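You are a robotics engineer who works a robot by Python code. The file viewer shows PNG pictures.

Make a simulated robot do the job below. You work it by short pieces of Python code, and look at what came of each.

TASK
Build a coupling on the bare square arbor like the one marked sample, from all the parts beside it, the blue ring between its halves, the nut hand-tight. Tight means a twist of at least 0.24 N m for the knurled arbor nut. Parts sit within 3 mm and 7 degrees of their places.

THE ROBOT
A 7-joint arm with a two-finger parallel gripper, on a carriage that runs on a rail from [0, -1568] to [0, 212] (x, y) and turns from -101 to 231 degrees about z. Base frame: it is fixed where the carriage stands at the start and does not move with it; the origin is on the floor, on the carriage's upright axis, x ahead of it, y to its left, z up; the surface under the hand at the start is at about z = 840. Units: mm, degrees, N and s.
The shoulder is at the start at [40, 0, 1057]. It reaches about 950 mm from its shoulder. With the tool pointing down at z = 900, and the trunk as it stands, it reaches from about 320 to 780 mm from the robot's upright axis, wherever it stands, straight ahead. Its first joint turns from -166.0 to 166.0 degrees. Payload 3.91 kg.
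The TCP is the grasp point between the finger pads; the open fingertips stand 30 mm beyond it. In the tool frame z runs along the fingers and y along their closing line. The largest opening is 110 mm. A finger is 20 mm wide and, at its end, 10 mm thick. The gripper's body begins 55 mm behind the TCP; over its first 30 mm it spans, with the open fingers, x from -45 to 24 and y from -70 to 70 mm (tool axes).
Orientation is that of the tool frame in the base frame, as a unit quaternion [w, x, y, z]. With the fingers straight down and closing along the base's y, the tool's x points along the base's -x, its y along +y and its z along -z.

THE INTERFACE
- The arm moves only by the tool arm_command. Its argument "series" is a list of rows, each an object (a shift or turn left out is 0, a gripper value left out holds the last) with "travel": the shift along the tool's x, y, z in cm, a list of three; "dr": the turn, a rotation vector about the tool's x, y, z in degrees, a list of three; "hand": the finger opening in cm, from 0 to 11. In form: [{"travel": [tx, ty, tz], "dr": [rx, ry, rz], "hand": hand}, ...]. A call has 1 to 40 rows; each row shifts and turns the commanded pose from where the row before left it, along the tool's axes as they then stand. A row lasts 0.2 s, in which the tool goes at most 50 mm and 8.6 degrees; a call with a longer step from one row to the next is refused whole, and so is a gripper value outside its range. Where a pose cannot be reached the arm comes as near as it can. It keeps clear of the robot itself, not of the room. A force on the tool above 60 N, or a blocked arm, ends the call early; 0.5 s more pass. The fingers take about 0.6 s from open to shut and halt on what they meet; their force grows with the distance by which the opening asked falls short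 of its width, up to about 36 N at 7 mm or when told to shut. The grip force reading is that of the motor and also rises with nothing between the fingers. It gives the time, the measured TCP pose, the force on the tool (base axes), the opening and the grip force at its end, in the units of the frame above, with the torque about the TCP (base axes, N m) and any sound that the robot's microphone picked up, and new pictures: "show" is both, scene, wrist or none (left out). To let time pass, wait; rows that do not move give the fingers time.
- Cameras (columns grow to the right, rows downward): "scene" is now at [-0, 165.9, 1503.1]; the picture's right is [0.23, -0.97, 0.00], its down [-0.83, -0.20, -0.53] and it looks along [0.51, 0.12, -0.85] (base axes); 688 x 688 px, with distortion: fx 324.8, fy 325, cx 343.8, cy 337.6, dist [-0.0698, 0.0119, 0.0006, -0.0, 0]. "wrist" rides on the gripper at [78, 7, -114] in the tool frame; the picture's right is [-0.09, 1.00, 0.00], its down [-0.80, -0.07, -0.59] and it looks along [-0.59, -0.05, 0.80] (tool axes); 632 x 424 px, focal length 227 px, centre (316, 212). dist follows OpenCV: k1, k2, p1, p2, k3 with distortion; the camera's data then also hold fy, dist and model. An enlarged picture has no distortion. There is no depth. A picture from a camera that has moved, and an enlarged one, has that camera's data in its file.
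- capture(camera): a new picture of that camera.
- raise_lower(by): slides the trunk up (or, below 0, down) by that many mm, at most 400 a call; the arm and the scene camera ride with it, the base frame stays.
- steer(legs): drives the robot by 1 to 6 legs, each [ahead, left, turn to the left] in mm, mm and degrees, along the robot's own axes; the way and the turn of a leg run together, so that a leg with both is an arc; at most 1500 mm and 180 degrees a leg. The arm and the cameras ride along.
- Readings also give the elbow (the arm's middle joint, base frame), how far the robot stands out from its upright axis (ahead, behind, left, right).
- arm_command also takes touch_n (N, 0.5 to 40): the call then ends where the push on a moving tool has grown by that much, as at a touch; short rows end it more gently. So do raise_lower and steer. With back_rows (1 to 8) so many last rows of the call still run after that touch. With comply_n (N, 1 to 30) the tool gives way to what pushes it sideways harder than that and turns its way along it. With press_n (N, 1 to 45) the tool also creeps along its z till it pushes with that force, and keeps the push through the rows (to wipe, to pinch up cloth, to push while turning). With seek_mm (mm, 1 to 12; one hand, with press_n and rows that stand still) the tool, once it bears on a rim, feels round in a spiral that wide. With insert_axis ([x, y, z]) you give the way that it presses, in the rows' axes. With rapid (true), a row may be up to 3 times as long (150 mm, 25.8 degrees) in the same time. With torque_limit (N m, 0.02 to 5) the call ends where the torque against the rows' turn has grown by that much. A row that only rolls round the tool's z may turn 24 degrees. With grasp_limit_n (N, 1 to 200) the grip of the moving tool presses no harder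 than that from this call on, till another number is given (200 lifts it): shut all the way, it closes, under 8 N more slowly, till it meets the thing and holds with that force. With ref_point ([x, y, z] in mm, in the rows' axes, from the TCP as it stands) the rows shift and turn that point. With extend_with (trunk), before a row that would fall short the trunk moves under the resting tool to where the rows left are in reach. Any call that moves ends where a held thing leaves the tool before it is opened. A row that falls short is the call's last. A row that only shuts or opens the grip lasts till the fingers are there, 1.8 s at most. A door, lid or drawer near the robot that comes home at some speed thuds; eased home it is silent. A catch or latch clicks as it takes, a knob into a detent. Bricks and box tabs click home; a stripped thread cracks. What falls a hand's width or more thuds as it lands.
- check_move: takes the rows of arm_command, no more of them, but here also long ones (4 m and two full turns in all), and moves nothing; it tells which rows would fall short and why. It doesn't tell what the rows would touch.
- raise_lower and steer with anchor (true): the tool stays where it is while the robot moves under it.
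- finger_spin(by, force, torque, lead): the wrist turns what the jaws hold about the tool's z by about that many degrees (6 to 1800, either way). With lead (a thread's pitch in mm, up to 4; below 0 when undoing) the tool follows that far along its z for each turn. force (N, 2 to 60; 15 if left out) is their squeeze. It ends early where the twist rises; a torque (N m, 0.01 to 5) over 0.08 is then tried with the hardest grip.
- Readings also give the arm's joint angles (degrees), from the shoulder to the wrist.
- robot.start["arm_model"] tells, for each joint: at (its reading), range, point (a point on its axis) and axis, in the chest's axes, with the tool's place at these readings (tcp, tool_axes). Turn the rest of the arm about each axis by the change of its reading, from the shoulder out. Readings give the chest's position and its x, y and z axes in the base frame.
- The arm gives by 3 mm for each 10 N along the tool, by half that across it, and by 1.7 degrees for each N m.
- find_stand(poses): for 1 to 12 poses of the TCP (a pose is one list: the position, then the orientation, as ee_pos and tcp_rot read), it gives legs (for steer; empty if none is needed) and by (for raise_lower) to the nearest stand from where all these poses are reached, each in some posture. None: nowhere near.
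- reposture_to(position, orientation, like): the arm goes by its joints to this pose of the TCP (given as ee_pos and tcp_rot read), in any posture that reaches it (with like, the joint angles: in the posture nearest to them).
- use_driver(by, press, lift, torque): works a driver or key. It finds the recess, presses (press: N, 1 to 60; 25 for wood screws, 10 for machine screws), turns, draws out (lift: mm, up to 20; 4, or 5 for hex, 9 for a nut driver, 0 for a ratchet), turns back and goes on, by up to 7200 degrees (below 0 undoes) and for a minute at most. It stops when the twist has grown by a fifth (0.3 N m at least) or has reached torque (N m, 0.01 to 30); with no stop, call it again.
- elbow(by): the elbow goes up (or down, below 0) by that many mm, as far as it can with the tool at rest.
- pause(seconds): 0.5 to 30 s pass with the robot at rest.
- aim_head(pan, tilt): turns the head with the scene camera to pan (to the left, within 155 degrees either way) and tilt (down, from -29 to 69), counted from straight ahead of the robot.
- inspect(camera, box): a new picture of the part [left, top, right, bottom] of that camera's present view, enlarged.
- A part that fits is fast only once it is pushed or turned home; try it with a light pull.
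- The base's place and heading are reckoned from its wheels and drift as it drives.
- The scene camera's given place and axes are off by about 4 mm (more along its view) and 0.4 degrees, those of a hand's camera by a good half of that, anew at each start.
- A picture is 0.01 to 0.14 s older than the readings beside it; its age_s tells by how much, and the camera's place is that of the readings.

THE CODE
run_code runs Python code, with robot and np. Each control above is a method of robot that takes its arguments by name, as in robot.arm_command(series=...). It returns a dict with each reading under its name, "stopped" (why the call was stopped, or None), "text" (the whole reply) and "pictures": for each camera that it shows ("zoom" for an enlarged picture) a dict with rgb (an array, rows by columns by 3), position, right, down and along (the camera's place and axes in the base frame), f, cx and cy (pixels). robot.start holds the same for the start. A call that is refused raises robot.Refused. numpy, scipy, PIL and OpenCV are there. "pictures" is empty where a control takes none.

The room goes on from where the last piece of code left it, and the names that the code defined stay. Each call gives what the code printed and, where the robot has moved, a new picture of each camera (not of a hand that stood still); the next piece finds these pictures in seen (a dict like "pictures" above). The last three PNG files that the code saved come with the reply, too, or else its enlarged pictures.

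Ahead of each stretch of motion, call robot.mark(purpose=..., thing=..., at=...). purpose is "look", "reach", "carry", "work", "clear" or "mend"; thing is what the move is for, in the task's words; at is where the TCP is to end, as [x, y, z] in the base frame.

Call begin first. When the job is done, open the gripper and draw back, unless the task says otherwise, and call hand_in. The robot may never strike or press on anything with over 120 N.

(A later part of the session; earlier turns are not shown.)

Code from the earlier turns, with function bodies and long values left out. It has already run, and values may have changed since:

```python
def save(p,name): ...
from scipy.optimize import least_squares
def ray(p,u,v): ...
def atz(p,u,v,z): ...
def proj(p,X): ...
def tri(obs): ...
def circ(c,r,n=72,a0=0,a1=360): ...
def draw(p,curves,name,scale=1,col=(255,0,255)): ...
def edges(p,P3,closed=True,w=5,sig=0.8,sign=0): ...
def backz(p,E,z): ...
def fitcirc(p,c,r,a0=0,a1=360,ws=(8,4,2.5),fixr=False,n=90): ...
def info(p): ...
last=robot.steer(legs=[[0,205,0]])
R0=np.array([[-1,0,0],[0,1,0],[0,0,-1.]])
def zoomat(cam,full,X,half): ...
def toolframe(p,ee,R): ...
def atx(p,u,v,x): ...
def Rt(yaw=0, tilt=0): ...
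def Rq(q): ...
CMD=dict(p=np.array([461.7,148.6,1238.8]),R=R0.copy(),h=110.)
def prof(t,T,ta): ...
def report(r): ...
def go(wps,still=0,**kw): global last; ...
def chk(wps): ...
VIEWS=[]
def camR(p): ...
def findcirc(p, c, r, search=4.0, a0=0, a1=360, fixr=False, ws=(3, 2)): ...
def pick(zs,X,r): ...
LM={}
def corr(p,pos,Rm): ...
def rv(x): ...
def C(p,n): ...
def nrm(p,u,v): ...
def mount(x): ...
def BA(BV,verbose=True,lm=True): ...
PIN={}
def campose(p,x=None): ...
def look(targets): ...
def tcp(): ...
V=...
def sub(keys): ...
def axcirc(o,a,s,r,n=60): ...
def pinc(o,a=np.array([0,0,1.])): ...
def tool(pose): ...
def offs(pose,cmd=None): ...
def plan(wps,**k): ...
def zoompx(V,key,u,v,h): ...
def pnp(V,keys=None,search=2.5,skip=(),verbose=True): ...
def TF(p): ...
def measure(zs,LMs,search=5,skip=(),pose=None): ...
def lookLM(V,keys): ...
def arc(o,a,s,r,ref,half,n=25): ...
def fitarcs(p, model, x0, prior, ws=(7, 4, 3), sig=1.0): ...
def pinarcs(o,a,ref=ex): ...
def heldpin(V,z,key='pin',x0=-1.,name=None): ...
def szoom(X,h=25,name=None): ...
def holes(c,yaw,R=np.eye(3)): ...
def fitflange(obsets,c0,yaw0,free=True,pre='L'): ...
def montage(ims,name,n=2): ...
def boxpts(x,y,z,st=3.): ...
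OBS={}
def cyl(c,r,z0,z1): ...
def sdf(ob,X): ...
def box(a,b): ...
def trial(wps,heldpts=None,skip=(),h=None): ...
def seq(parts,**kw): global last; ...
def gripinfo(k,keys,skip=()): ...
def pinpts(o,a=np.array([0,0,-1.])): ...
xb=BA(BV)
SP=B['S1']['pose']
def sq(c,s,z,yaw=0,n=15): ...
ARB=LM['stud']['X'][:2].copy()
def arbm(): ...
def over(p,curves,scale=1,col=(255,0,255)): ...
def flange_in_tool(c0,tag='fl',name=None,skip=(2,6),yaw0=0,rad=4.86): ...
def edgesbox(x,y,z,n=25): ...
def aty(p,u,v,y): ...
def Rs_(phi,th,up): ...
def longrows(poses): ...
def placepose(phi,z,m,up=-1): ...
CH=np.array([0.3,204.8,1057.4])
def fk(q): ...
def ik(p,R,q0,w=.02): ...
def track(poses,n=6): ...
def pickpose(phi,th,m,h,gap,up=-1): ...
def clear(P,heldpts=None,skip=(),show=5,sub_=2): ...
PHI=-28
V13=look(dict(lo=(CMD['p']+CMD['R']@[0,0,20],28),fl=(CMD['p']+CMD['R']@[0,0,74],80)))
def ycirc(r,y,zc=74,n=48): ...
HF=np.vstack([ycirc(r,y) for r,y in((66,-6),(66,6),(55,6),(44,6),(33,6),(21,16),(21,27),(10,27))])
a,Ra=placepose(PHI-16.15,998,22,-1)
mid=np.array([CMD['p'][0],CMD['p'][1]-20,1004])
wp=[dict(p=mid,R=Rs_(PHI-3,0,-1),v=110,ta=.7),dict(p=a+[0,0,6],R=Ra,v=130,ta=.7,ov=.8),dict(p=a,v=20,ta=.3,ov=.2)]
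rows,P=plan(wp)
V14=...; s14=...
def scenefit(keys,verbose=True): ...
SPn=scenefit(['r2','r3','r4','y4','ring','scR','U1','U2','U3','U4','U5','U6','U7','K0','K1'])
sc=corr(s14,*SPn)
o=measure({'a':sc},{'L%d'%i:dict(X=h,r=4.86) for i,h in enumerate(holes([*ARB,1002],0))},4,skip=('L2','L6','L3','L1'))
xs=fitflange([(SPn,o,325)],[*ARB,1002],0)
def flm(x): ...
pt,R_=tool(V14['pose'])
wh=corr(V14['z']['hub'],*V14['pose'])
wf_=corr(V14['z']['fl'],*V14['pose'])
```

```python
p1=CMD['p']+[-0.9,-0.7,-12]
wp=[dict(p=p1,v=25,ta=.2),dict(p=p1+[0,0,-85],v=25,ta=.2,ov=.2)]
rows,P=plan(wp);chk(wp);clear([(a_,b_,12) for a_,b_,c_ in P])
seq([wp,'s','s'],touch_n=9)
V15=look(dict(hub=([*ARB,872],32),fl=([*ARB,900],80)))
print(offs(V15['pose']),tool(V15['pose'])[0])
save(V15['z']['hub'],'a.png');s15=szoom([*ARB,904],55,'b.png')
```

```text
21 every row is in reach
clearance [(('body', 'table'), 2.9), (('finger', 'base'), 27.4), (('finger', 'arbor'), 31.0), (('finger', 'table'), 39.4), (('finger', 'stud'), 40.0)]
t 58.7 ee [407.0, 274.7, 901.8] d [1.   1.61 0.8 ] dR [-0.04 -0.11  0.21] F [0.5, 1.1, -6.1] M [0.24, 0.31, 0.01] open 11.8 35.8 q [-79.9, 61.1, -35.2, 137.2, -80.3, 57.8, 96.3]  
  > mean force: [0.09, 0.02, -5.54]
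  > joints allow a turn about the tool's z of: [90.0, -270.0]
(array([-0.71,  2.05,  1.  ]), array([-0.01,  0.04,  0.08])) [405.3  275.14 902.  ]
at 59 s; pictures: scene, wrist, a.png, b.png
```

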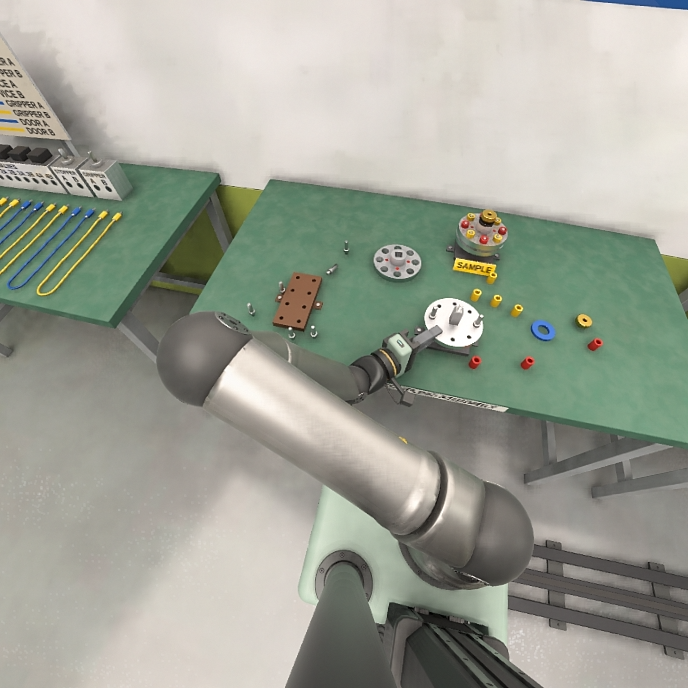

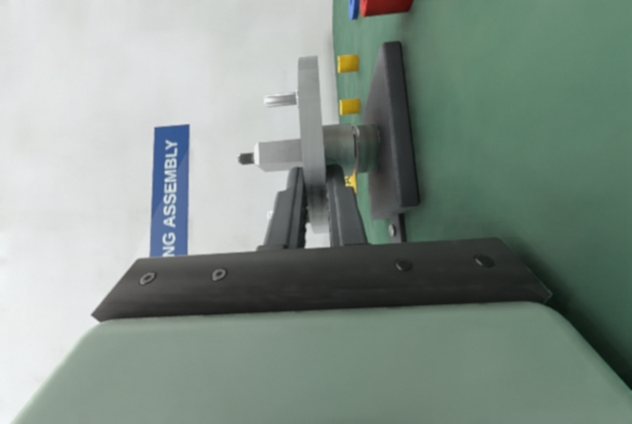

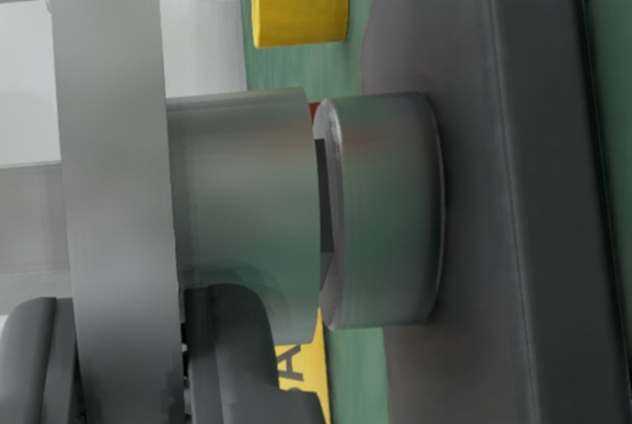

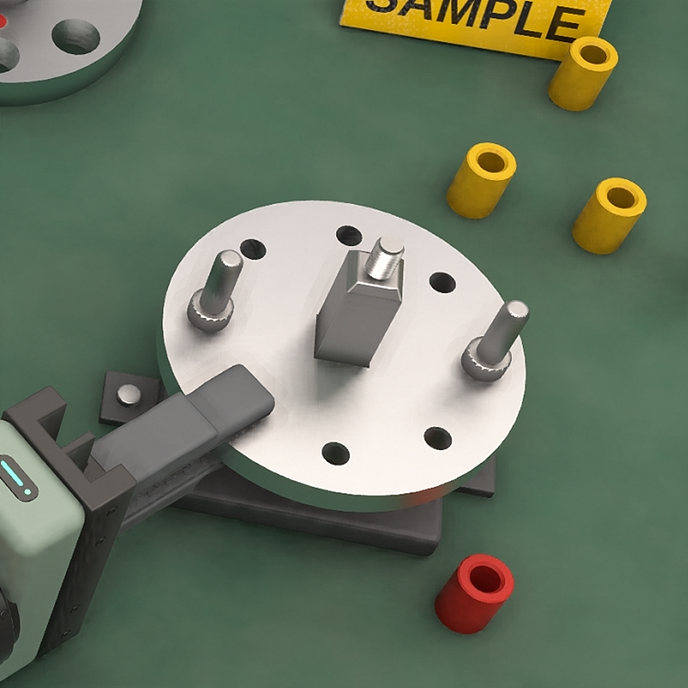

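```python
robot.mark(purpose='clear',thing='lower half',at=(CMD['p']-32*CMD['R'][:,2]).tolist())
seq([15,19,23,27,32,'s'])
V16=look(dict(hub=([*ARB,872],32)));save(V16['z']['hub'],'a.png')
FL=dict(c=np.array([*ARB,902.1]),yaw=0.)
for i,h in enumerate(holes(FL['c'],FL['yaw'])): LM['L%d'%i]['X']=h
OBS['lower']=cyl(ARB,66,890,902.1);OBS['lhub']=cyl(ARB,21,853,890)
for i in(2,6): OBS['in%d'%i]=cyl(LM['L%d'%i]['X'],5.,902,938.2);OBS['ic%d'%i]=cyl(LM['L%d'%i]['X'],7.8,902,910.2)
OBS['arbor']=cyl(ARB,13.5,840,949);OBS['stud']=cyl(ARB,5,840,965.6)
RG=LM['ring']['X'].copy()
b0=CMD['p']-36*CMD['R'][:,2]
hov=np.array([RG[0],RG[1],905])
wp=[dict(p=b0+[0,0,2],v=80),dict(p=b0+[25,0,125],R=Rs_(PHI-16.15,35,-1),ov=.2,v=170),dict(p=[470,120,1035],R=Rt(45),ov=.6,h=72),dict(p=hov+[0,0,50],ov=.7),dict(p=hov,ov=.5,v=120)]
rows,P=plan(wp);chk(wp);clear(P)
```

```text
t 60.1 ee [407.2, 274.5, 901.9] d [1.2  1.41 0.9 ] dR [-0.21  0.09  0.1 ] F [-0.1, -0.4, 0.2] M [0.01, 0.01, 0.01] open 32.0 0.1 q [-79.8, 61.2, -35.2, 137.2, -80.3, 57.8, 96.0]  
  > mean force: [-0.1, -0.01, -1.19]
  > joints allow a turn about the tool's z of: [90.0, -270.0]
28 every row is in reach
clearance [(('body', 'table'), 3.0), (('finger', 'lower'), 3.8), (('finger', 'base'), 18.6), (('finger', 'ic2'), 22.4), (('finger', 'in2'), 24.1)]
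at 60 s; pictures: scene, wrist, a.png
```

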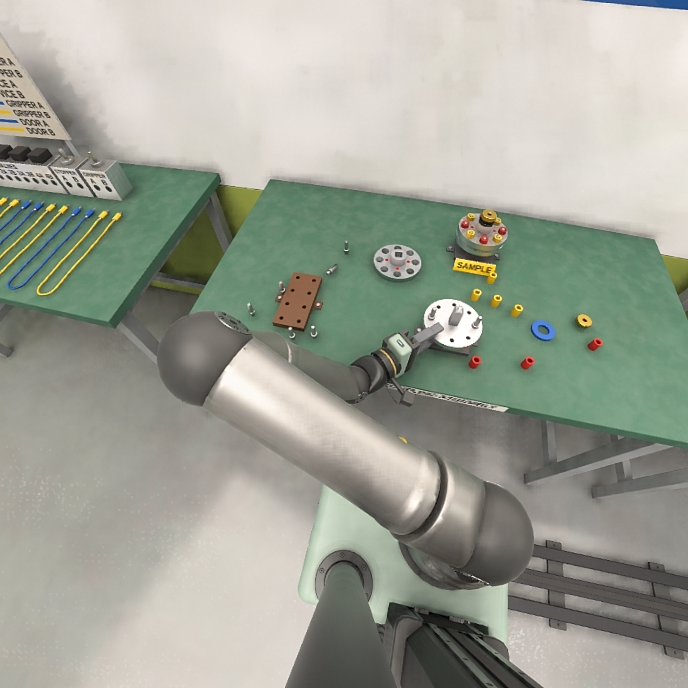

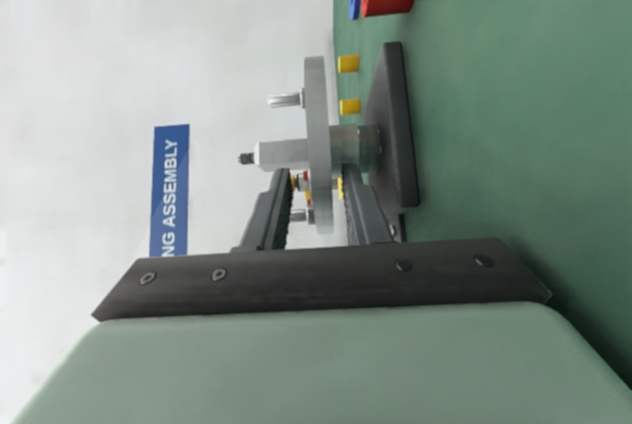

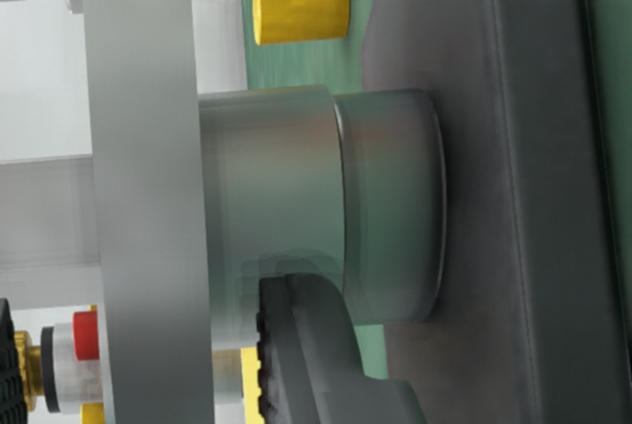

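```python
if clear(P[3:])>2.9:
    robot.mark(purpose='reach',thing='blue ring',at=[RG[0],RG[1],872])
    seq([wp]);print(last['elbow'])
    V17=look(dict(ring=(RG,36),nut=((582,-120,855),25)))
    pnp(V17,['r2','r3','r4','y1','y2','y3','y4'])
    p=corr(V17['z']['ring'],*V17['fit'])
    for z in(846,847,848,849):
        c,rr,e,E=fitcirc(p,[*RG[:2],z],28.6,-45,135,ws=(12,5,3));print(z,c,rr,e)
    c2,r2,e,E=fitcirc(p,[*RG[:2],840.1],28.6,175,275,ws=(12,5,3),fixr=True);print('foot',c2,r2,e)
    over(p,[circ([*RG[:2],848],28.6),circ([*RG[:2],840.1],28.6),circ([*RG[:2],848],14.25),circ([*RG[:2],840.1],14.25)],2).save('a.png');save(V17['z']['nut'],'b.png')
```

```text
clearance [(('body', 'table'), 4.6), (('finger', 'lower'), 10.0), (('finger', 'base'), 25.4), (('finger', 'table'), 31.1), (('finger', 'stud'), 31.2)]
t 66.3 ee [531.6, -16.0, 905.1] d [0.26 0.16 0.1 ] dR [-0.15  0.06 -0.33] F [0.7, -0.4, 0.0] M [0.0, -0.02, 0.0] open 72.5 0.0 q [-0.8, 41.8, -34.8, 98.2, 29.8, 49.5, -91.7]  
  > joints allow a turn about the tool's z of: [290.0, -150.0]
[316.9, 187.3, 1319.0]
pnp {'r3': 0.0} corr [-0.9   0.05  0.14  0.01  0.02  0.01] 
  true-cmd [-0.47 -0.33 -0.  ] [-0.05  0.19 -0.19]
846 [531.61 -15.7  846.  ] 28.724949432888337 0.055240823001536654
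847 [531.27 -15.99 847.  ] 28.549101715038244 0.054863047025085265
848 [530.92 -16.28 848.  ] 28.373089564208954 0.05437809165252183
849 [530.58 -16.57 849.  ] 28.197259466505862 0.05404383475930885
foot [532.41 -15.19 840.1 ] 28.6 0.11268989982485778
at 66 s; pictures: scene, wrist, a.png, b.png
```

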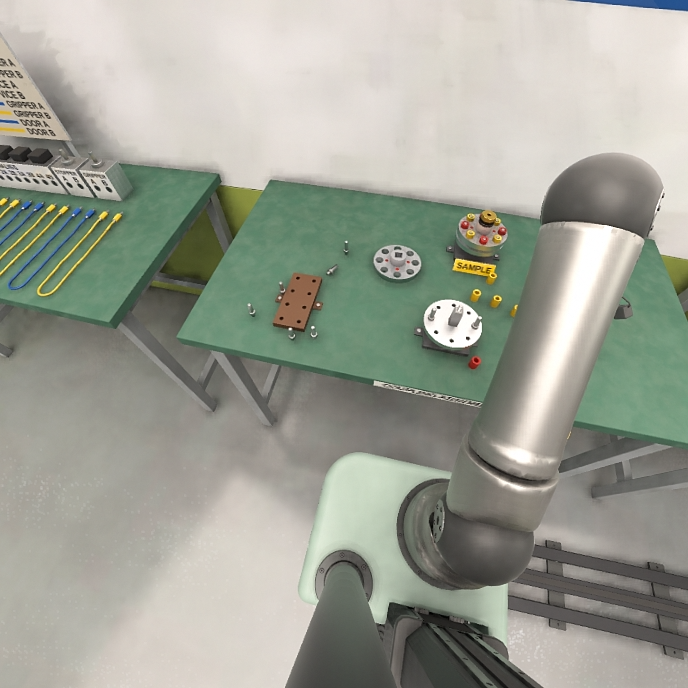

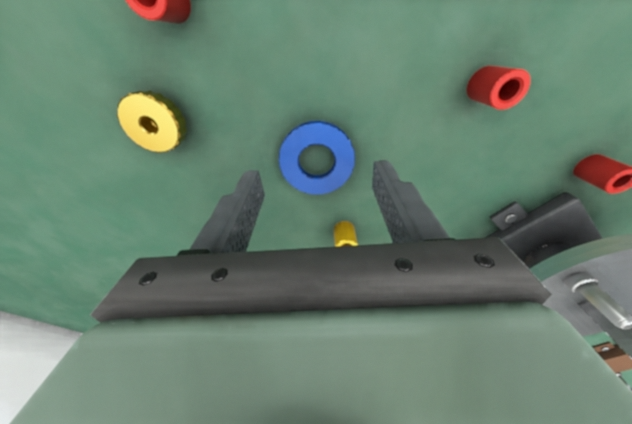

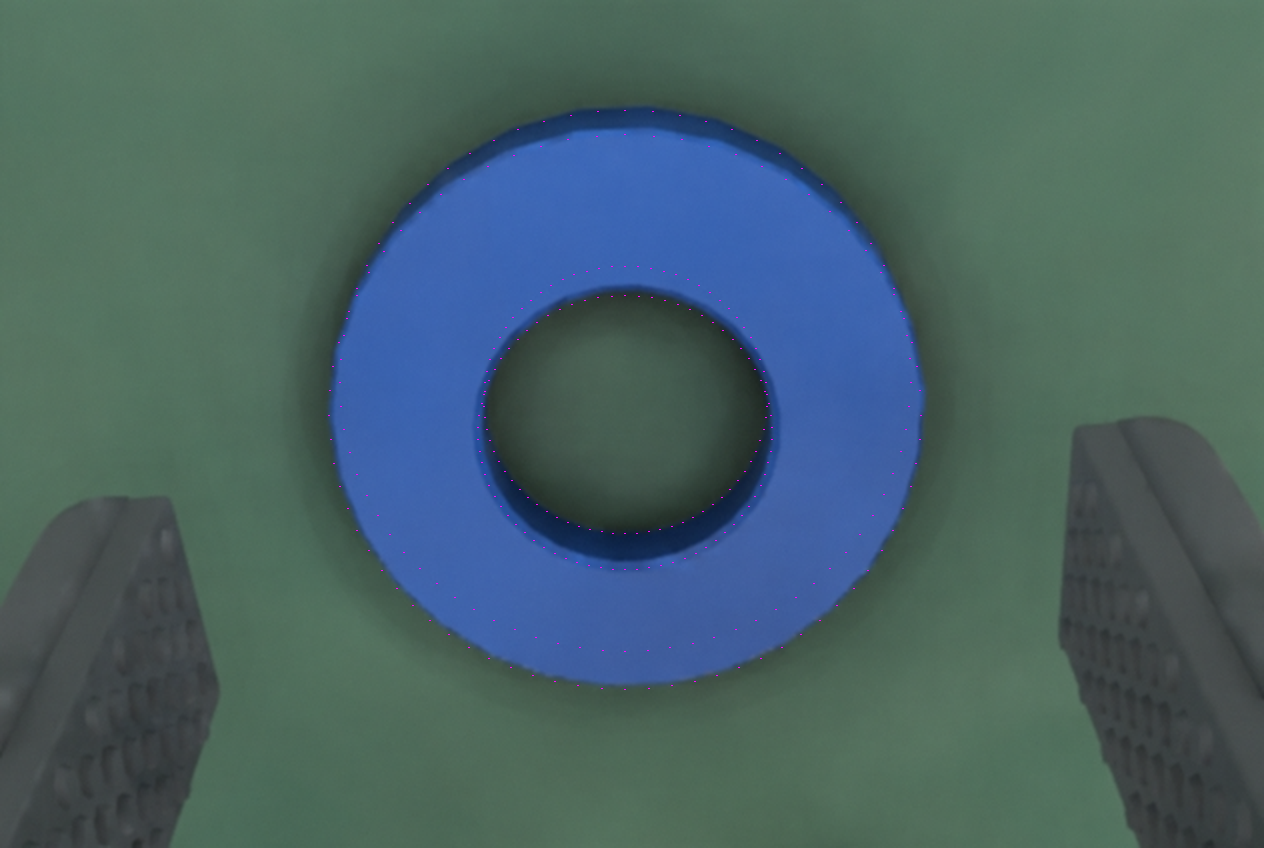

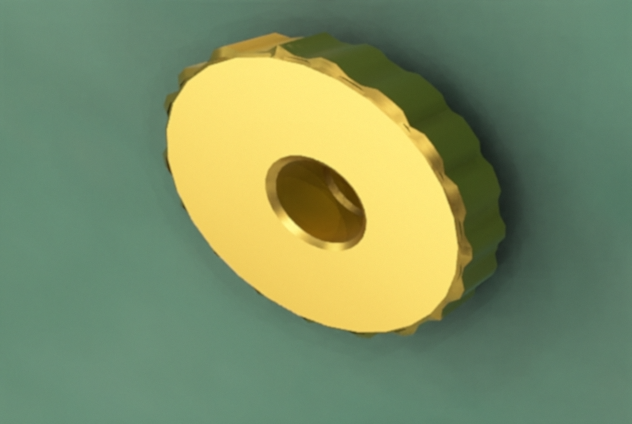

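```python
g=np.array([531.3,-16.0,871.6]);d=np.array([-0.2,-0.2,0.3])
seq([[dict(p=g-d,v=60,h=66)],'s',52,'s'])
V18=look(dict(ring=(CMD['p']+[0,0,-25],36)));pnp(V18,['r3','r2','y4'])
pt,R_=tool(V18['fit']);print(pt)
def inhand(V,key,c0,r,a0=0,a1=360,fixr=False,ws=(10,5,3)):
    pm,Rm=mount(xb);p=corr(V['z'][key],R0@pm,R0@Rm)
    c,rr,e,E=fitcirc(p,R0@np.array(c0,float),r,a0,a1,ws=ws,fixr=fixr);return R0@c,rr,e
zt=pt[2]-847.05
for a0,a1 in((-50,50),(130,230)): print(inhand(V18,'ring',[0,0,zt],28.55,a0,a1,True))
print(inhand(V18,'ring',[0,0,zt],15.,0,360))
save(V18['z']['ring'],'a.png')
```

```text
t 68.8 ee [532.7, -17.1, 872.5] d [ 1.2 -1.3  1.2] dR [-0.15  0.06 -0.23] F [-0.6, -0.7, -0.1] M [0.01, 0.02, -0.01] open 57.0 20.8 q [0.8, 44.8, -32.4, 98.5, 31.4, 46.1, -92.7]  
  > mean force: [-0.27, -0.02, -0.23]
  > joints allow a turn about the tool's z of: [290.0, -150.0]
pnp {'r3': 0.0} corr [ 0.37 -0.13 -0.3  -0.02 -0.02 -0.01] 
  true-cmd [ 0.83 -0.31  0.79] [-0.04  0.17 -0.26]
[532.33 -16.11 872.09]
(array([ 0.54, -0.05, 25.04]), 28.55, 0.04752267803823962)
(array([ 1.17,  0.03, 25.04]), 28.55, 0.04717124077258106)
(array([ 1.23,  0.04, 25.04]), np.float64(14.162203205064017), 0.09732085339436303)
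at 69 s; pictures: scene, wrist, a.png
```

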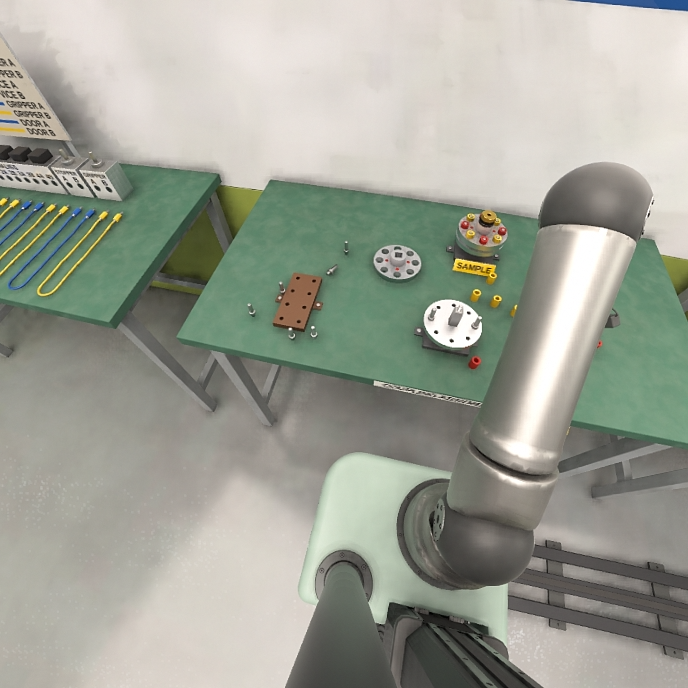

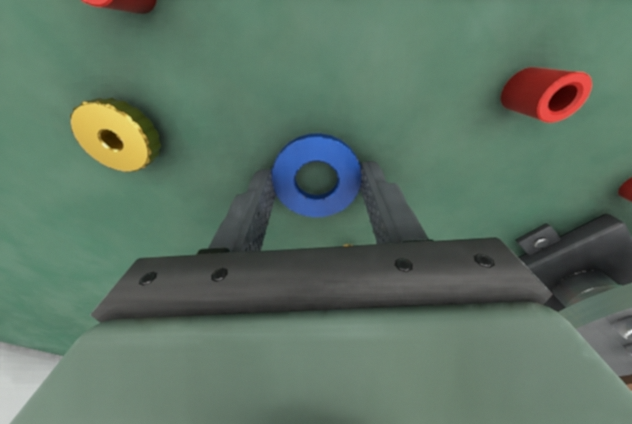

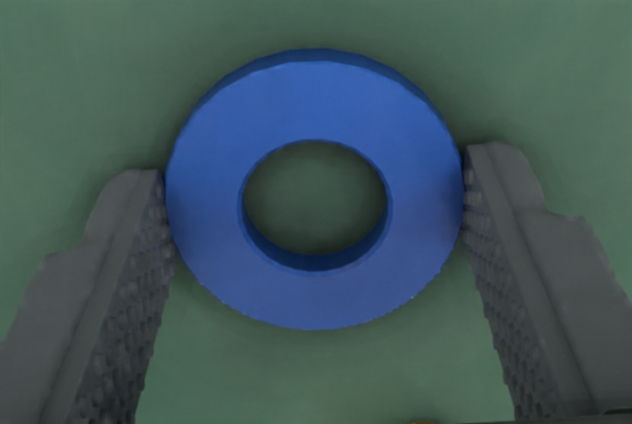

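```python
oR=np.array([0.85,0,32.])
del LM['ring']
HR=np.vstack([np.c_[circ([0,0,0],r,36)[:,:2]+oR[:2],np.full(36,z)] for r,z in((28.6,25),(28.6,32),(21,32),(14.3,32))])
tg=np.array([*ARB,955.])-CMD['R']@oR-[0.3,-0.4,0.9]
wp=[dict(p=CMD['p']+[0,0,140],v=180),dict(p=[tg[0],tg[1],1013],ov=.9),dict(p=tg,v=70,ov=.3)]
rows,P=plan(wp)
if clear([(a_,b_,57) for a_,b_,c_ in P[1:]],HR)>3:
    robot.mark(purpose='carry',thing='blue ring',at=[*ARB,934.5])
    seq([wp])
    V19=look(dict(ring=(CMD['p']+[0,0,-25],36),fl=(FL['c'],70)))
    pnp(V19,['stud','r2','r3','scL','scR','y2','y3','y4','U3','U4','U5','r1'])
    o=measure(V19['z'],sub('L'),3,skip=('L2','L6'),pose=V19['fit']);print(list(o))
    x=fitflange([(V19['fit'],o,227)],FL['c'],0,free=False)
    pt,R_=tool(V19['fit']);print(inhand(V19,'ring',[0.85,0,25],28.55,-50,50,True),inhand(V19,'ring',[0.85,0,25],28.55,130,230,True))
    print('ring - arbor',pt+R_@oR-[*ARB,949])
    over(corr(V19['z']['ring'],*V19['fit']),arbm(),2).save('a.png')
```

```text
clearance [(('held', 'arbor'), 5.1), (('held', 'stud'), 8.8), (('finger', 'arbor'), 16.2), (('finger', 'stud'), 17.2), (('held', 'in2'), 22.7)]
t 72.1 ee [461.0, 222.5, 987.1] d [ 0.7  -0.75  1.  ] dR [-0.19  0.17 -0.23] F [-0.5, -0.2, -0.3] M [0.0, -0.01, -0.01] open 57.0 21.0 q [-36.3, 18.9, -39.1, 118.7, 15.8, 47.7, -56.8]  
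  > joints allow a turn about the tool's z of: [270.0, -130.0]
pnp {'stud': 0.1, 'y2': 0.3, 'y3': 0.4, 'y4': 0.2} corr [ 0.75 -0.76  0.35 -0.01 -0.07 -0.05] 
  true-cmd [ 0.86 -0.2   1.01] [-0.12  0.22 -0.21]
['L3', 'L4', 'L5', 'L7']
flange [459.63 222.9  902.1    0.11   0.    -0.  ] rms 2.56
(array([ 0.62, -0.03, 25.  ]), 28.55, 0.04761911900218685) (array([ 1.16,  0.02, 25.  ]), 28.55, 0.04364594452716375)
ring - arbor [0.44 0.14 6.11]
at 72 s; pictures: scene, wrist, a.png
```

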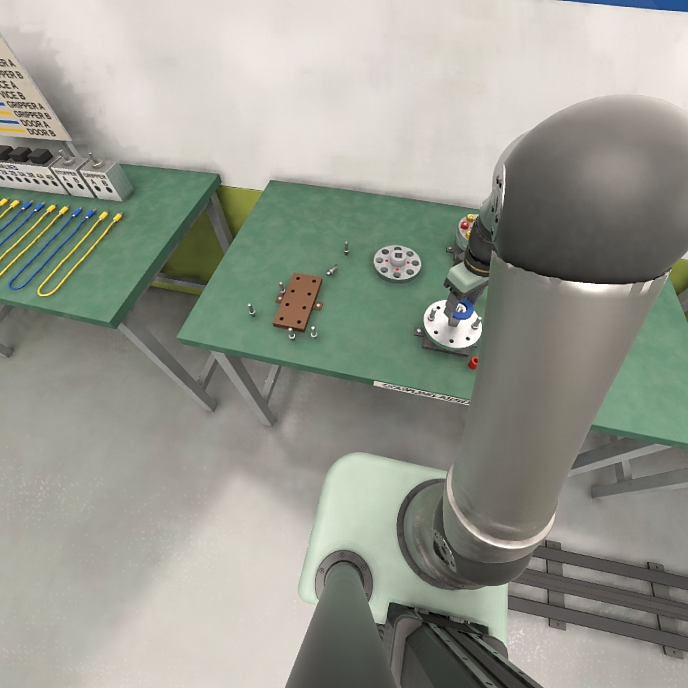

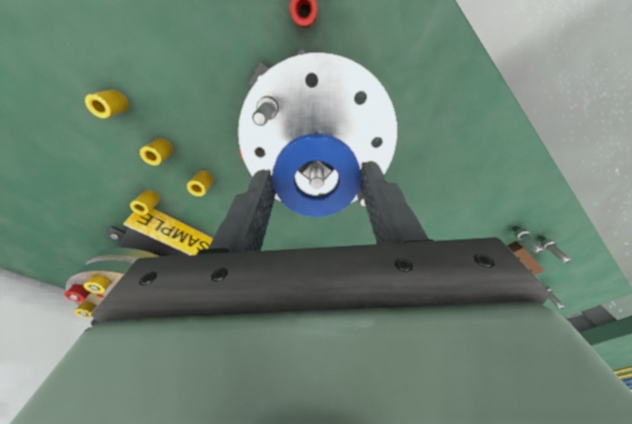

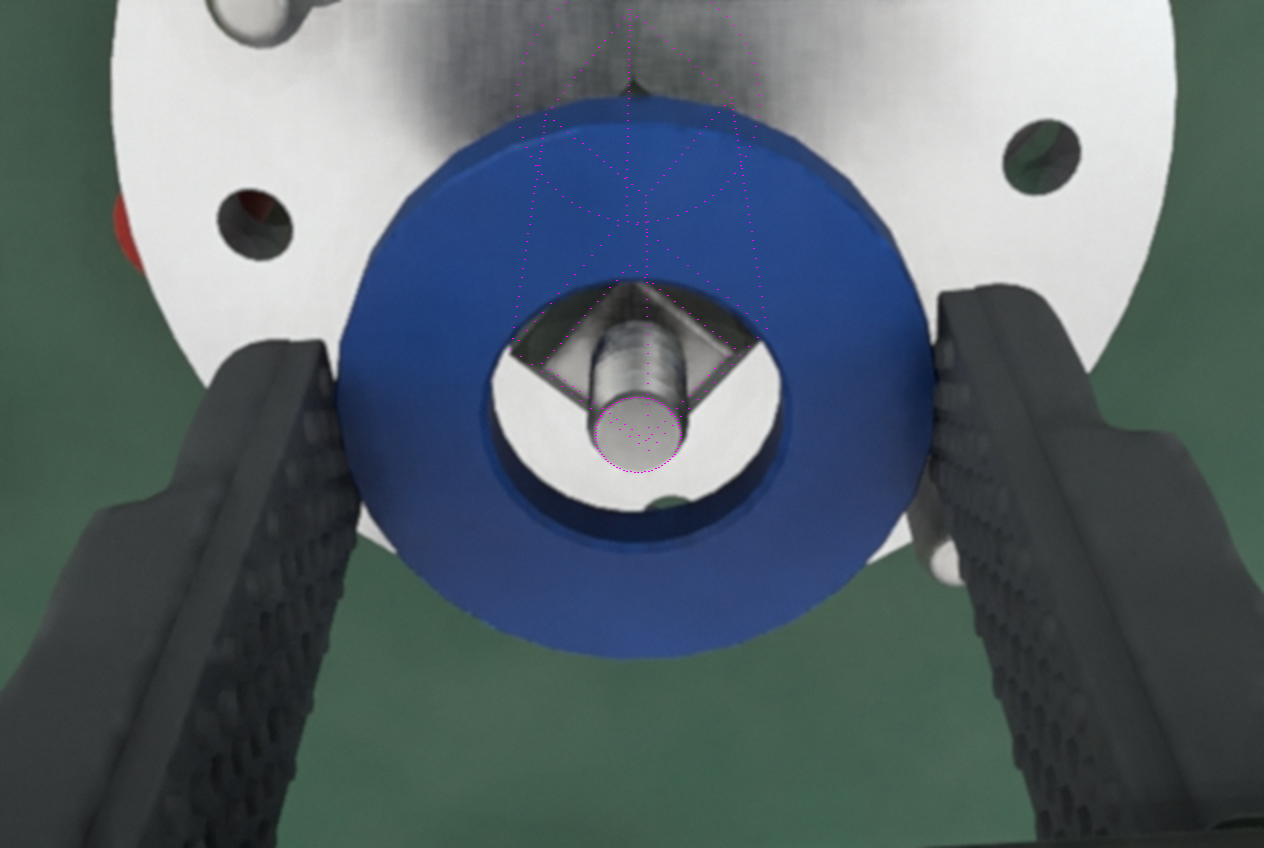

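```python
def fitflange(obsets,c0,yaw0,free=True,pre='L',level=False):
    def res(x):
        H=holes(x[:3],x[3],rv([x[4],x[5],0]));r=[]
        for (pos,Rc),o,w in obsets:
            for k in o:
                if k[0]==pre: Y=(H[int(k[1])]-pos)@Rc;r.append((Y[:2]/Y[2]-o[k][0])*w/.07)
        r.append(x[4:]/(10 if free and not level else .001));r.append([(x[2]-c0[2])/(10 if free else .001)])
        return np.concatenate(r)
    s=least_squares(res,[*c0,yaw0,0,0],loss='soft_l1');print('flange',s.x,'rms',np.sqrt((s.fun**2).mean()).round(2));return s.x
x=fitflange([(V19['fit'],o,227)],FL['c'],0,level=True)
zf_=x[2]
drop=(pt+R_@oR)[2]-zf_-0.5
p1=CMD['p']+[-0.4,-0.1,-5]
seq([[dict(p=p1,v=25,ta=.2),dict(p=p1+[0,0,-(drop-5)],v=25,ta=.2,ov=.2)],'s'],touch_n=5)
V20=look(dict(ring=(CMD['p']+[0,0,-25],36),fl=(FL['c'],70)));save(V20['z']['ring'],'a.png')
pnp(V20,['stud','r2','r3','scL','scR','y2','y3','y4'])
o=measure(V20['z'],sub('L'),3,skip=('L2','L6'),pose=V20['fit']);print(list(o));x=fitflange([(V20['fit'],o,227)],FL['c'],0,level=True)
pt,R_=tool(V20['fit']);print('ring - face',pt+R_@oR-x[:3])
```

```text
flange [459.57 222.68 903.1    0.04  -0.    -0.  ] rms 0.49
t 74.9 ee [461.3, 222.2, 937.0] d [ 1.4  -0.95  2.42] dR [-0.15  0.06 -0.23] F [-0.3, -1.1, 4.9] M [-0.01, 0.07, 0.02] open 57.0 21.0 q [-33.5, 24.6, -36.5, 121.0, 21.9, 41.0, -62.1]  
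  > joints allow a turn about the tool's z of: [270.0, -190.0]
pnp {'y2': 0.2, 'y3': 0.0, 'y4': 0.1} corr [-0.76  0.91  0.31  0.02  0.    0.  ] 
  true-cmd [ 1.6  -0.51  1.87] [-0.11  0.25 -0.21]
['L0', 'L3', 'L4', 'L5', 'L7']
flange [459.63 222.65 903.32   0.01   0.     0.  ] rms 0.78
ring - face [ 1.13 -0.67  1.14]
at 75 s; pictures: scene, wrist, a.png
```

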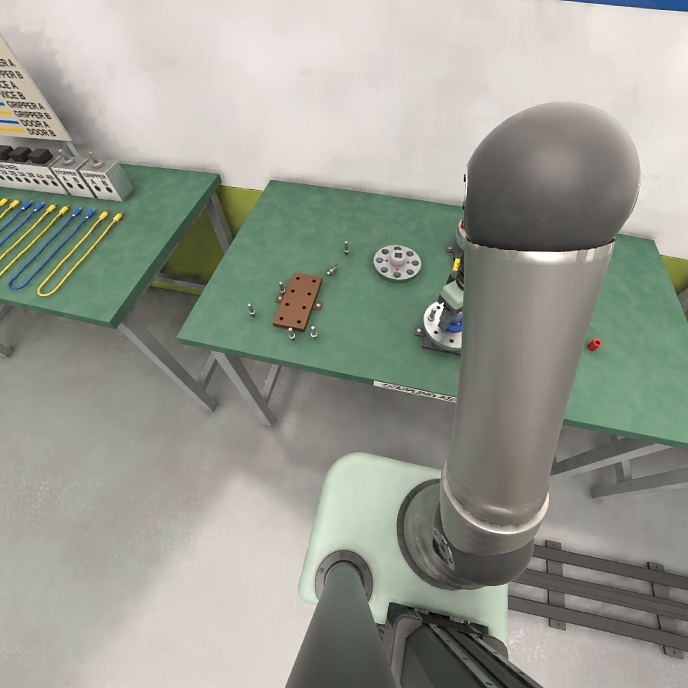

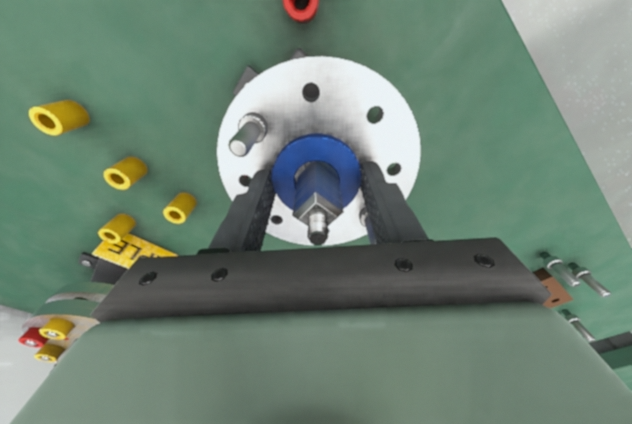

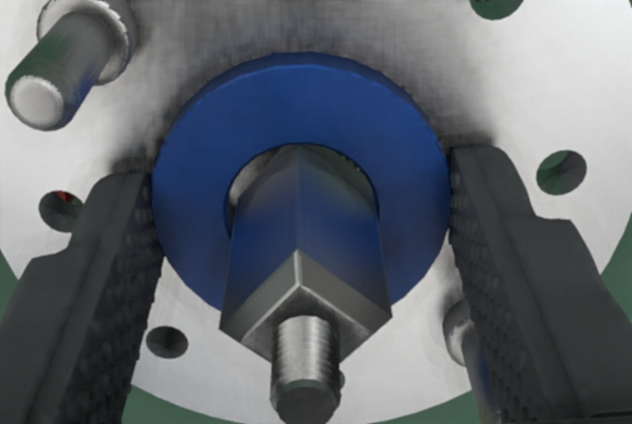

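```python
FL=dict(c=np.array([459.6,222.65,903.2]),yaw=0.)
def setL():
    for i,h in enumerate(holes(FL['c'],FL['yaw'])): LM['L%d'%i]['X']=h
setL();FILLED={2,6}
OBS['lower']=cyl(ARB,66,891,903.2);OBS['ring']=cyl(ARB,29.3,903,910.3)
def addpin(i): FILLED.add(i);OBS['in%d'%i]=cyl(LM['L%d'%i]['X'],5.,902,939.3);OBS['ic%d'%i]=cyl(LM['L%d'%i]['X'],7.8,902,911.3)
addpin(2);addpin(6)
PIN['b']=np.array([369.6,583.4,885.4]);PIN['c']=np.array([385.4,533.4,885.4])
for k in 'aeg': PIN[k]=PIN[k]+[0.2,0.2,0.3]
def visible(cam,X,pt,R_,h,obs):
    # False where the line of sight to X passes the fingers, the body or one of the obstacles
    s=np.linspace(.02,.97,90)[None,:,None];Q=(X[:,None,:]*(1-s)+cam[None,None,:]*s).reshape(-1,3)
    T=(Q-pt)@R_;ay=np.abs(T[:,1])
    hit=(np.abs(T[:,0])<11.5)&(T[:,2]<31.5)&(ay>h/2-1)&(ay<h/2+np.where(T[:,2]>3,12.5,17.5))
    hit|=(T[:,0]<26)&(T[:,2]<-53)&(ay<72)
    for ob in obs: hit|=sdf(ob,Q)<0.8
    return ~hit.reshape(len(X),-1).any(1)
def fitmodel(V,keys,model,x0,prior,obs,ws=(8,4,2.5),pose=None):
    pose=V.get('fit',V['pose']) if pose is None else pose;pt,R_=tool(pose);x=np.array(x0,float)
    ps=[corr(V['z'][k],*pose) for k in keys]
    vis=[visible(pose[0],c,pt,R_,V['r']['opening'],obs) for c in model(x)]
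    for w in ws:
        data=[]
        for p in ps:
            H,Wd=p['rgb'].shape[:2];k=p['f']/800
            for j,c in enumerate(model(x)):
                E,g=edges(p,c,closed=False,w=w*max(1,k),sig=.9)
                if len(E)==0: continue
                uv=proj(p,c);i=np.linalg.norm(E[:,None]-uv[None],axis=2).argmin(1);m=vis[j][i]&(g>3)
                if m.any(): data.append((p,j,E[m],i[m]))
        def res(x):
            M=model(x);r=[]
            for p,j,E,i in data:
                uv=proj(p,M[j]);t=np.gradient(uv,axis=0);nn=np.stack([t[:,1],-t[:,0]],1);nn/=np.linalg.norm(nn,axis=1)[:,None]
                r.append(((E-uv[i])*nn[i]).sum(1)/(.5*max(1,p['f']/800)))
            return np.concatenate(r+[prior(x)])
        s=least_squares(res,x,loss='cauchy');x=s.x
    return x,float(np.median(np.abs(s.fun))),len(s.fun)
def lowmodel(x):
    H=holes(x[:3],x[3]);return [circ(x[:3],65.92,120)]+[circ(H[i],4.86,28) for i in range(8) if i not in FILLED]
def fitlower(V,extra=()):
    obs=[OBS[k] for k in OBS if k[:2] in('in','ic') or k in('arbor','stud')]+list(extra)
    x,e,n=fitmodel(V,['fl','pin'],lowmodel,[*FL['c'],FL['yaw']],lambda x:np.array([(x[2]-FL['c'][2])/.5]),obs)
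    print('lower',x,'e',round(e,2),n);return x
STATIC=['K%d'%i for i in range(8)]+['U%d'%i for i in range(1,8)]
def reachpin(k,yaw,lift,via=None):
    g=np.array([*PIN[k][:2],892.3])-[0.5,-0.5,0.7]
    up=CMD['p']+[0,0,lift]
    wp=[dict(p=up,v=150)]+([dict(p=via,ov=.5)] if via is not None else [])+[dict(p=[*g[:2],950],R=Rt(yaw),h=25,ov=.4),dict(p=g,v=110,ov=.4)]
    return g,wp
def grabinfo(k):
    V=look(dict(pin=(CMD['p']+CMD['R']@[0,0,32],20)));pnp(V,STATIC)
    pt,R_=tool(V['fit']);h=R_.T@(np.array([*PIN[k][:2],840.1])-pt);print('expected foot',h)
    o,a=heldpin(V,h[2],x0=h[0],name='a.png');return V,o,h
robot.mark(purpose='clear',thing='blue ring',at=CMD['p'].tolist())
seq([64])
g,wp=reachpin('c',40,68)
wp[1]['p'][2]=985
rows,P=plan(wp);chk(wp)
if clear(P[1:])>3:
    robot.mark(purpose='reach',thing='third pin',at=g.tolist())
    seq([wp,'s',3])
    Vg,o,h=grabinfo('c')
```

```text
t 76.3 ee [461.3, 222.3, 937.0] d [ 1.4  -0.85  2.42] dR [-0.15  0.06 -0.23] F [-0.5, 0.6, 0.6] M [-0.04, 0.02, 0.02] open 63.9 0.0 q [-33.5, 24.5, -36.5, 121.0, 21.9, 41.0, -62.1]  
  > mean force: [0.01, -0.02, 0.02]
  > joints allow a turn about the tool's z of: [270.0, -190.0]
18 every row is in reach
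clearance [(('finger', 'colc'), 5.3), (('finger', 'pinc'), 6.5), (('finger', 'stud'), 6.8), (('finger', 'rack'), 16.0), (('finger', 'ring'), 16.6)]
t 81.1 ee [384.3, 531.1, 894.5] d [-0.6 -2.8  2.9] dR [-0.19  0.18 -0.01] F [0.8, 0.7, -0.6] M [0.01, 0.0, 0.0] open 8.7 26.4 q [-64.1, 33.9, -25.7, 111.5, 22.3, 39.7, -15.4]  
  > mean force: [0.37, 0.17, 0.57]
  > joints allow a turn about the tool's z of: [220.0, -230.0]
Traceback (most recent call last):
  File "code52", line 64, in <module>
    Vg,o,h=grabinfo('c')
           ~~~~~~~~^^^^^
  File "code52", line 53, in grabinfo
    V=look(dict(pin=(CMD['p']+CMD['R']@[0,0,32],20)));pnp(V,STATIC)
                                                      ~~~^^^^^^^^^^
  File "code19", line 21, in pnp
    s=least_squares(res,np.zeros(6),loss='cauchy');V['fit']=(p0+s.x[:3],rv(s.x[3:])@Rc);V['obs']=o
  File "code19", line 20, in res
    Y=(X-p0-x[:3])@(rv(x[3:])@Rc);return np.concatenate([((Y[:,:2]/Y[:,2:]-oo)*227/.07).ravel(),x[:3]/.6,x[3:]/.1])
       ~^~~
ValueError: operands could not be broadcast together with shapes (0,) (3,)
at 81 s; pictures: scene, wrist, 317_zoom.png, 318_zoom.png
```

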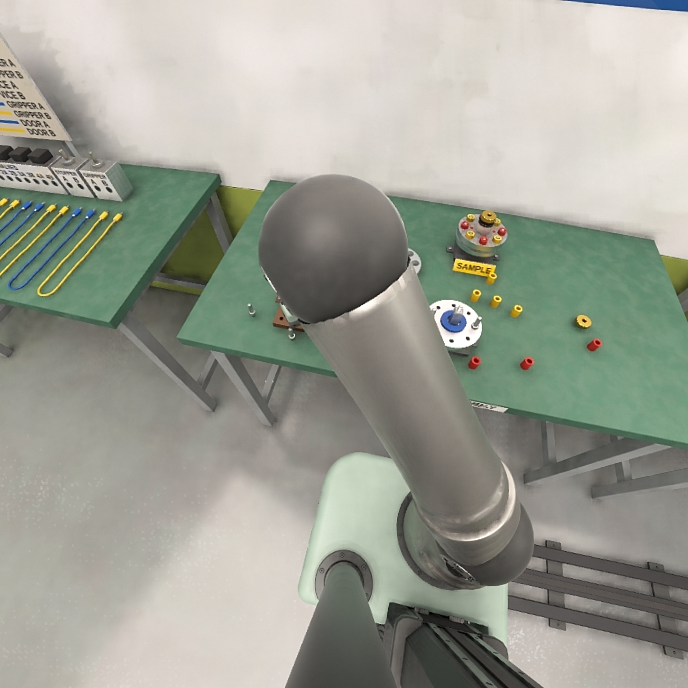

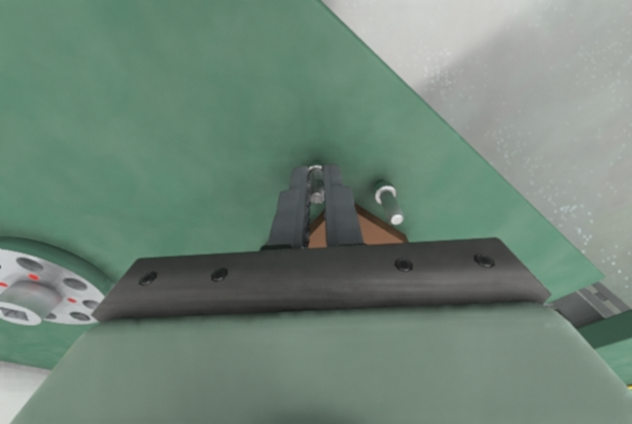

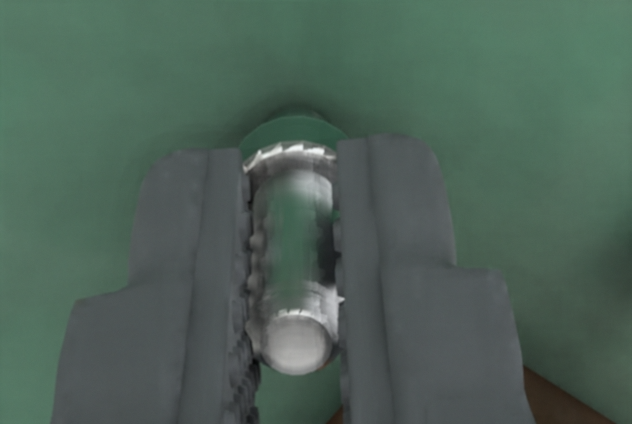

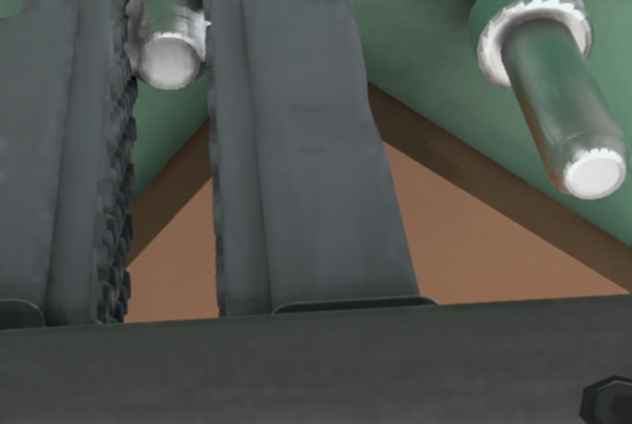

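```python
Vg=VIEWS[-1]
rowsE=[]
for i,Vx in enumerate(VIEWS):
    if 'fit' in Vx and len(Vx.get('obs',{}))>=3:
        t=tool(Vx['fit'])[0];a=np.array(Vx['r']['ee_pos'])-t;b=tool(campose(Vx['full']))[0]-t;c=fk(Vx['r']['joint angles'])[0]+np.array(Vx['r']['chest position'])-CH-t
        rowsE.append(np.r_[a,b,c]);print(i,t,a,b,c,Vx['r']['chest position'])
rowsE=np.array(rowsE);print(rowsE.mean(0),rowsE.std(0))
print(last['ee_pos'],tool(Vg['pose'])[0],fk(last['joint angles'])[0],last['chest position'])
```

```text
2 [590.98 488.73 891.66] [0.62 0.37 0.04] [0.75 1.41 0.56] [ 0.25 -0.13  0.19] [0.3, 204.8, 1057.6]
3 [465.65 459.64 930.31] [-0.05  0.46  0.79] [-0.    0.44  0.99] [0.57 0.42 1.18] [0.3, 204.8, 1057.4]
4 [466.13 461.11 914.63] [0.87 0.29 1.47] [-0.12  0.73 -0.6 ] [0.45 0.82 1.13] [0.3, 204.8, 1057.4]
5 [459.69 538.8  891.21] [-0.19  1.4   0.19] [ 0.95 -0.01  0.28] [0.29 0.34 0.93] [0.3, 204.8, 1057.4]
6 [495.03 366.51 928.43] [-0.23  0.49  0.67] [-0.14  0.11  0.16] [1.02 0.08 1.26] [0.4, 204.8, 1057.4]
7 [496.18 365.13 915.4 ] [ 0.12 -0.53 -0.2 ] [0.44 0.78 0.71] [ 0.37 -0.03  0.54] [0.3, 204.9, 1057.4]
8 [481.92 413.67 943.98] [ 0.08  0.03 -0.18] [-0.    0.11  0.09] [-0.44 -0.18 -0.52] [-0.6, 205.0, 1056.1]
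9 [480.7  413.46 913.29] [-0.   -0.16 -0.59] [-0.8   0.21  0.9 ] [-0.56  0.38 -0.33] [-0.6, 205.0, 1056.1]
10 [480.49 412.8  923.2 ] [ 0.71  0.3  -0.1 ] [-0.26 -0.67 -0.57] [-0.47  0.08 -0.41] [-0.6, 205.0, 1056.1]
12 [479.85 413.09 934.13] [-1.75  0.41  0.27] [ 1.45  1.26 -0.1 ] [-0.4   0.32 -0.65] [-0.6, 205.0, 1056.1]
21 [461.16 223.05 987.11] [-0.16 -0.55 -0.01] [-0.93  0.82 -0.41] [-0.38  0.11 -0.67] [0.0, 205.0, 1057.6]
22 [461.5  222.63 936.45] [-0.2  -0.43  0.55] [ 0.77 -0.95 -0.32] [-0.09 -0.03 -0.32] [-0.1, 204.9, 1057.2]
[-0.02  0.17  0.24  0.18  0.35  0.14  0.05  0.18  0.19] [0.64 0.53 0.53 0.68 0.68 0.54 0.49 0.27 0.74]
[384.3, 531.1, 894.5] [386.29 531.82 892.81] [385.68 533.35 893.16] [0.0, 205.0, 1057.3]
at 81 s; pictures: none, as the robot has not moved
```

```python
def fused(full,r):
    pose=campose(full);t,R=tool(pose)
    a=np.array(r['ee_pos'])-[0,.17,.24];b=t-[.18,.35,.14]
    c=fk(r['joint angles'])[0]+[0,0,(r['chest position'][2]-CH[2])*.6]-[.3,.1,.4]
    m=(a+b+c*1.3)/3.3;return pose[0]+m-t,pose[1]
def look(targets):
    full=robot.capture(camera='wrist')['pictures']['wrist'];V=dict(full=full,cmd=dict(CMD),r=last,z={})
    V['pose']=fused(full,last);fc=corr(full,*V['pose'])
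    for k,(X,rad) in targets.items():
        dep=(np.array(X)-fc['position'])@fc['along']
        V['z'][k]=zoomat('wrist',fc,X,int(np.clip(rad*227/dep*1.15,35,210)))
    VIEWS.append(V);return V
def pnp(V,keys=None,search=2.5,skip=(),verbose=True):
    keys=[k for k in keys if k in LM and k not in skip and k[0]!='P' and k!='U0']
    pt,R_=tool(V['pose']);obs=[OBS[k] for k in OBS if k in('lower','sample','arbor','upper2','uhub2')]
    keys=[k for k in keys if visible(V['pose'][0],circ(LM[k]['X']+[0,0,1],LM[k]['r'],8),pt,R_,V['r']['opening'],obs if k!='stud' and k[0]!='L' else []).all()]
    lookLM(V,keys)
    o=measure(V['z'],{k:LM[k] for k in keys},search,pose=V['pose']);ks=list(o);p0,Rc=V['pose']
    X=np.array([LM[k]['X'] for k in ks]).reshape(-1,3);oo=np.array([o[k][0] for k in ks]).reshape(-1,2)
    def res(x):
        Y=(X-p0-x[:3])@(rv(x[3:])@Rc);return np.concatenate([((Y[:,:2]/Y[:,2:]-oo)*227/.08).ravel(),x[:3]/.4,x[3:]/.07])
    s=least_squares(res,np.zeros(6),loss='soft_l1');V['fit']=(p0+s.x[:3],rv(s.x[3:])@Rc);V['obs']=o
    e=np.linalg.norm(s.fun[:-6].reshape(-1,2),axis=1)
    if verbose: print('pnp',dict(zip(ks,e.round(1).tolist())),'corr',s.x,'\n  true-cmd',*offs(V['fit'],V['cmd']))
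    return V['fit']
Vg['pose']=fused(Vg['full'],Vg['r']);pnp(Vg,STATIC)
pt,R_=tool(Vg['fit']);h=R_.T@(np.array([*PIN['c'][:2],840.1])-pt);print('expected foot',h)
o,a=heldpin(Vg,h[2],x0=h[0])
NEAR=['stud','r2','r3','r4','scL','scR','y1','y2','y3','y4']+STATIC
LAG=dict(arb=np.array([0.9,0.1,1.5]))
def carrypin(k,i,o,name):
    global V
    OBS.pop('pin'+k,None);OBS.pop('col'+k,None)
    hole=LM['L%d'%i]['X'];tgt=hole+[0,0,4]-CMD['R']@o-LAG['arb']
    for zc in(950,962,976):
        top=zc+o[2]
        wp=[dict(p=[*CMD['p'][:2],top],v=190),dict(p=[tgt[0],tgt[1],top],ov=.8),dict(p=tgt,v=100,ov=.35)]
        rows,P=plan(wp)
        if clear([(a_,b_,10) for a_,b_,c_ in P[1:]],pinpts(o),skip=[('held','table'),('held','lower')],show=3)>5: break
    else: raise RuntimeError('no clear path')
    robot.mark(purpose='carry',thing=name,at=(tgt-[0,0,13]).tolist())
    seq([wp]);return hoverinfo(i,o)
def hoverinfo(i,o):
    global V
    V=look(dict(pin=(CMD['p']+CMD['R']@[0,0,35],20),fl=(FL['c'],68)));pnp(V,NEAR)
    pt,R_=tool(V['fit']);foot=pt+R_@o
    x=fitlower(V,[cyl(foot,4.7,foot[2],foot[2]+10),cyl(foot,7.8,foot[2]+10,foot[2]+46)])
    hole=holes(x[:3],x[3])[i];e=foot-hole;print('foot - hole',e)
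    pc=corr(V['z']['pin'],*V['fit']);over(pc,[circ(hole,4.86),circ(foot,4.0)],2).save('a.png')
    over(corr(V['z']['fl'],*V['fit']),lowmodel(x),2).save('b.png')
    return e,x
e,x=carrypin('c',5,o,'third pin')
```

```text
pnp {} corr [0. 0. 0. 0. 0. 0.] 
  true-cmd [ 0.38 -1.9   1.56] [-0.09  0.28  0.14]
expected foot [-1.25  0.88 53.06]
held foot [-0.58  0.09 53.06] lean [-0.28 -0.27] e 0.27
clearance [(('held', 'ring'), 15.1), (('finger', 'in6'), 15.9), (('finger', 'stud'), 21.8)]
t 84.8 ee [423.4, 185.3, 959.0] d [ 0.45 -1.45  0.24] dR [-0.19  0.18 -0.01] F [-0.4, 0.2, -0.4] M [0.02, 0.02, 0.01] open 8.7 26.2 q [-35.0, 18.0, -42.4, 126.7, 18.1, 41.5, -60.0]  
  > joints allow a turn about the tool's z of: [280.0, -130.0]
pnp {'scR': 0.2, 'y3': 0.5, 'y4': 0.3} corr [ 0.12  0.06  0.09 -0.01 -0.02  0.06] 
  true-cmd [ 1.5  -0.59 -0.52] [-0.14  0.32  0.16]
lower [459.54 222.53 903.48  -0.07] e 0.46 190
foot - hole [ 0.4  -0.74  1.7 ]
at 85 s; pictures: scene, wrist, a.png, b.png
```

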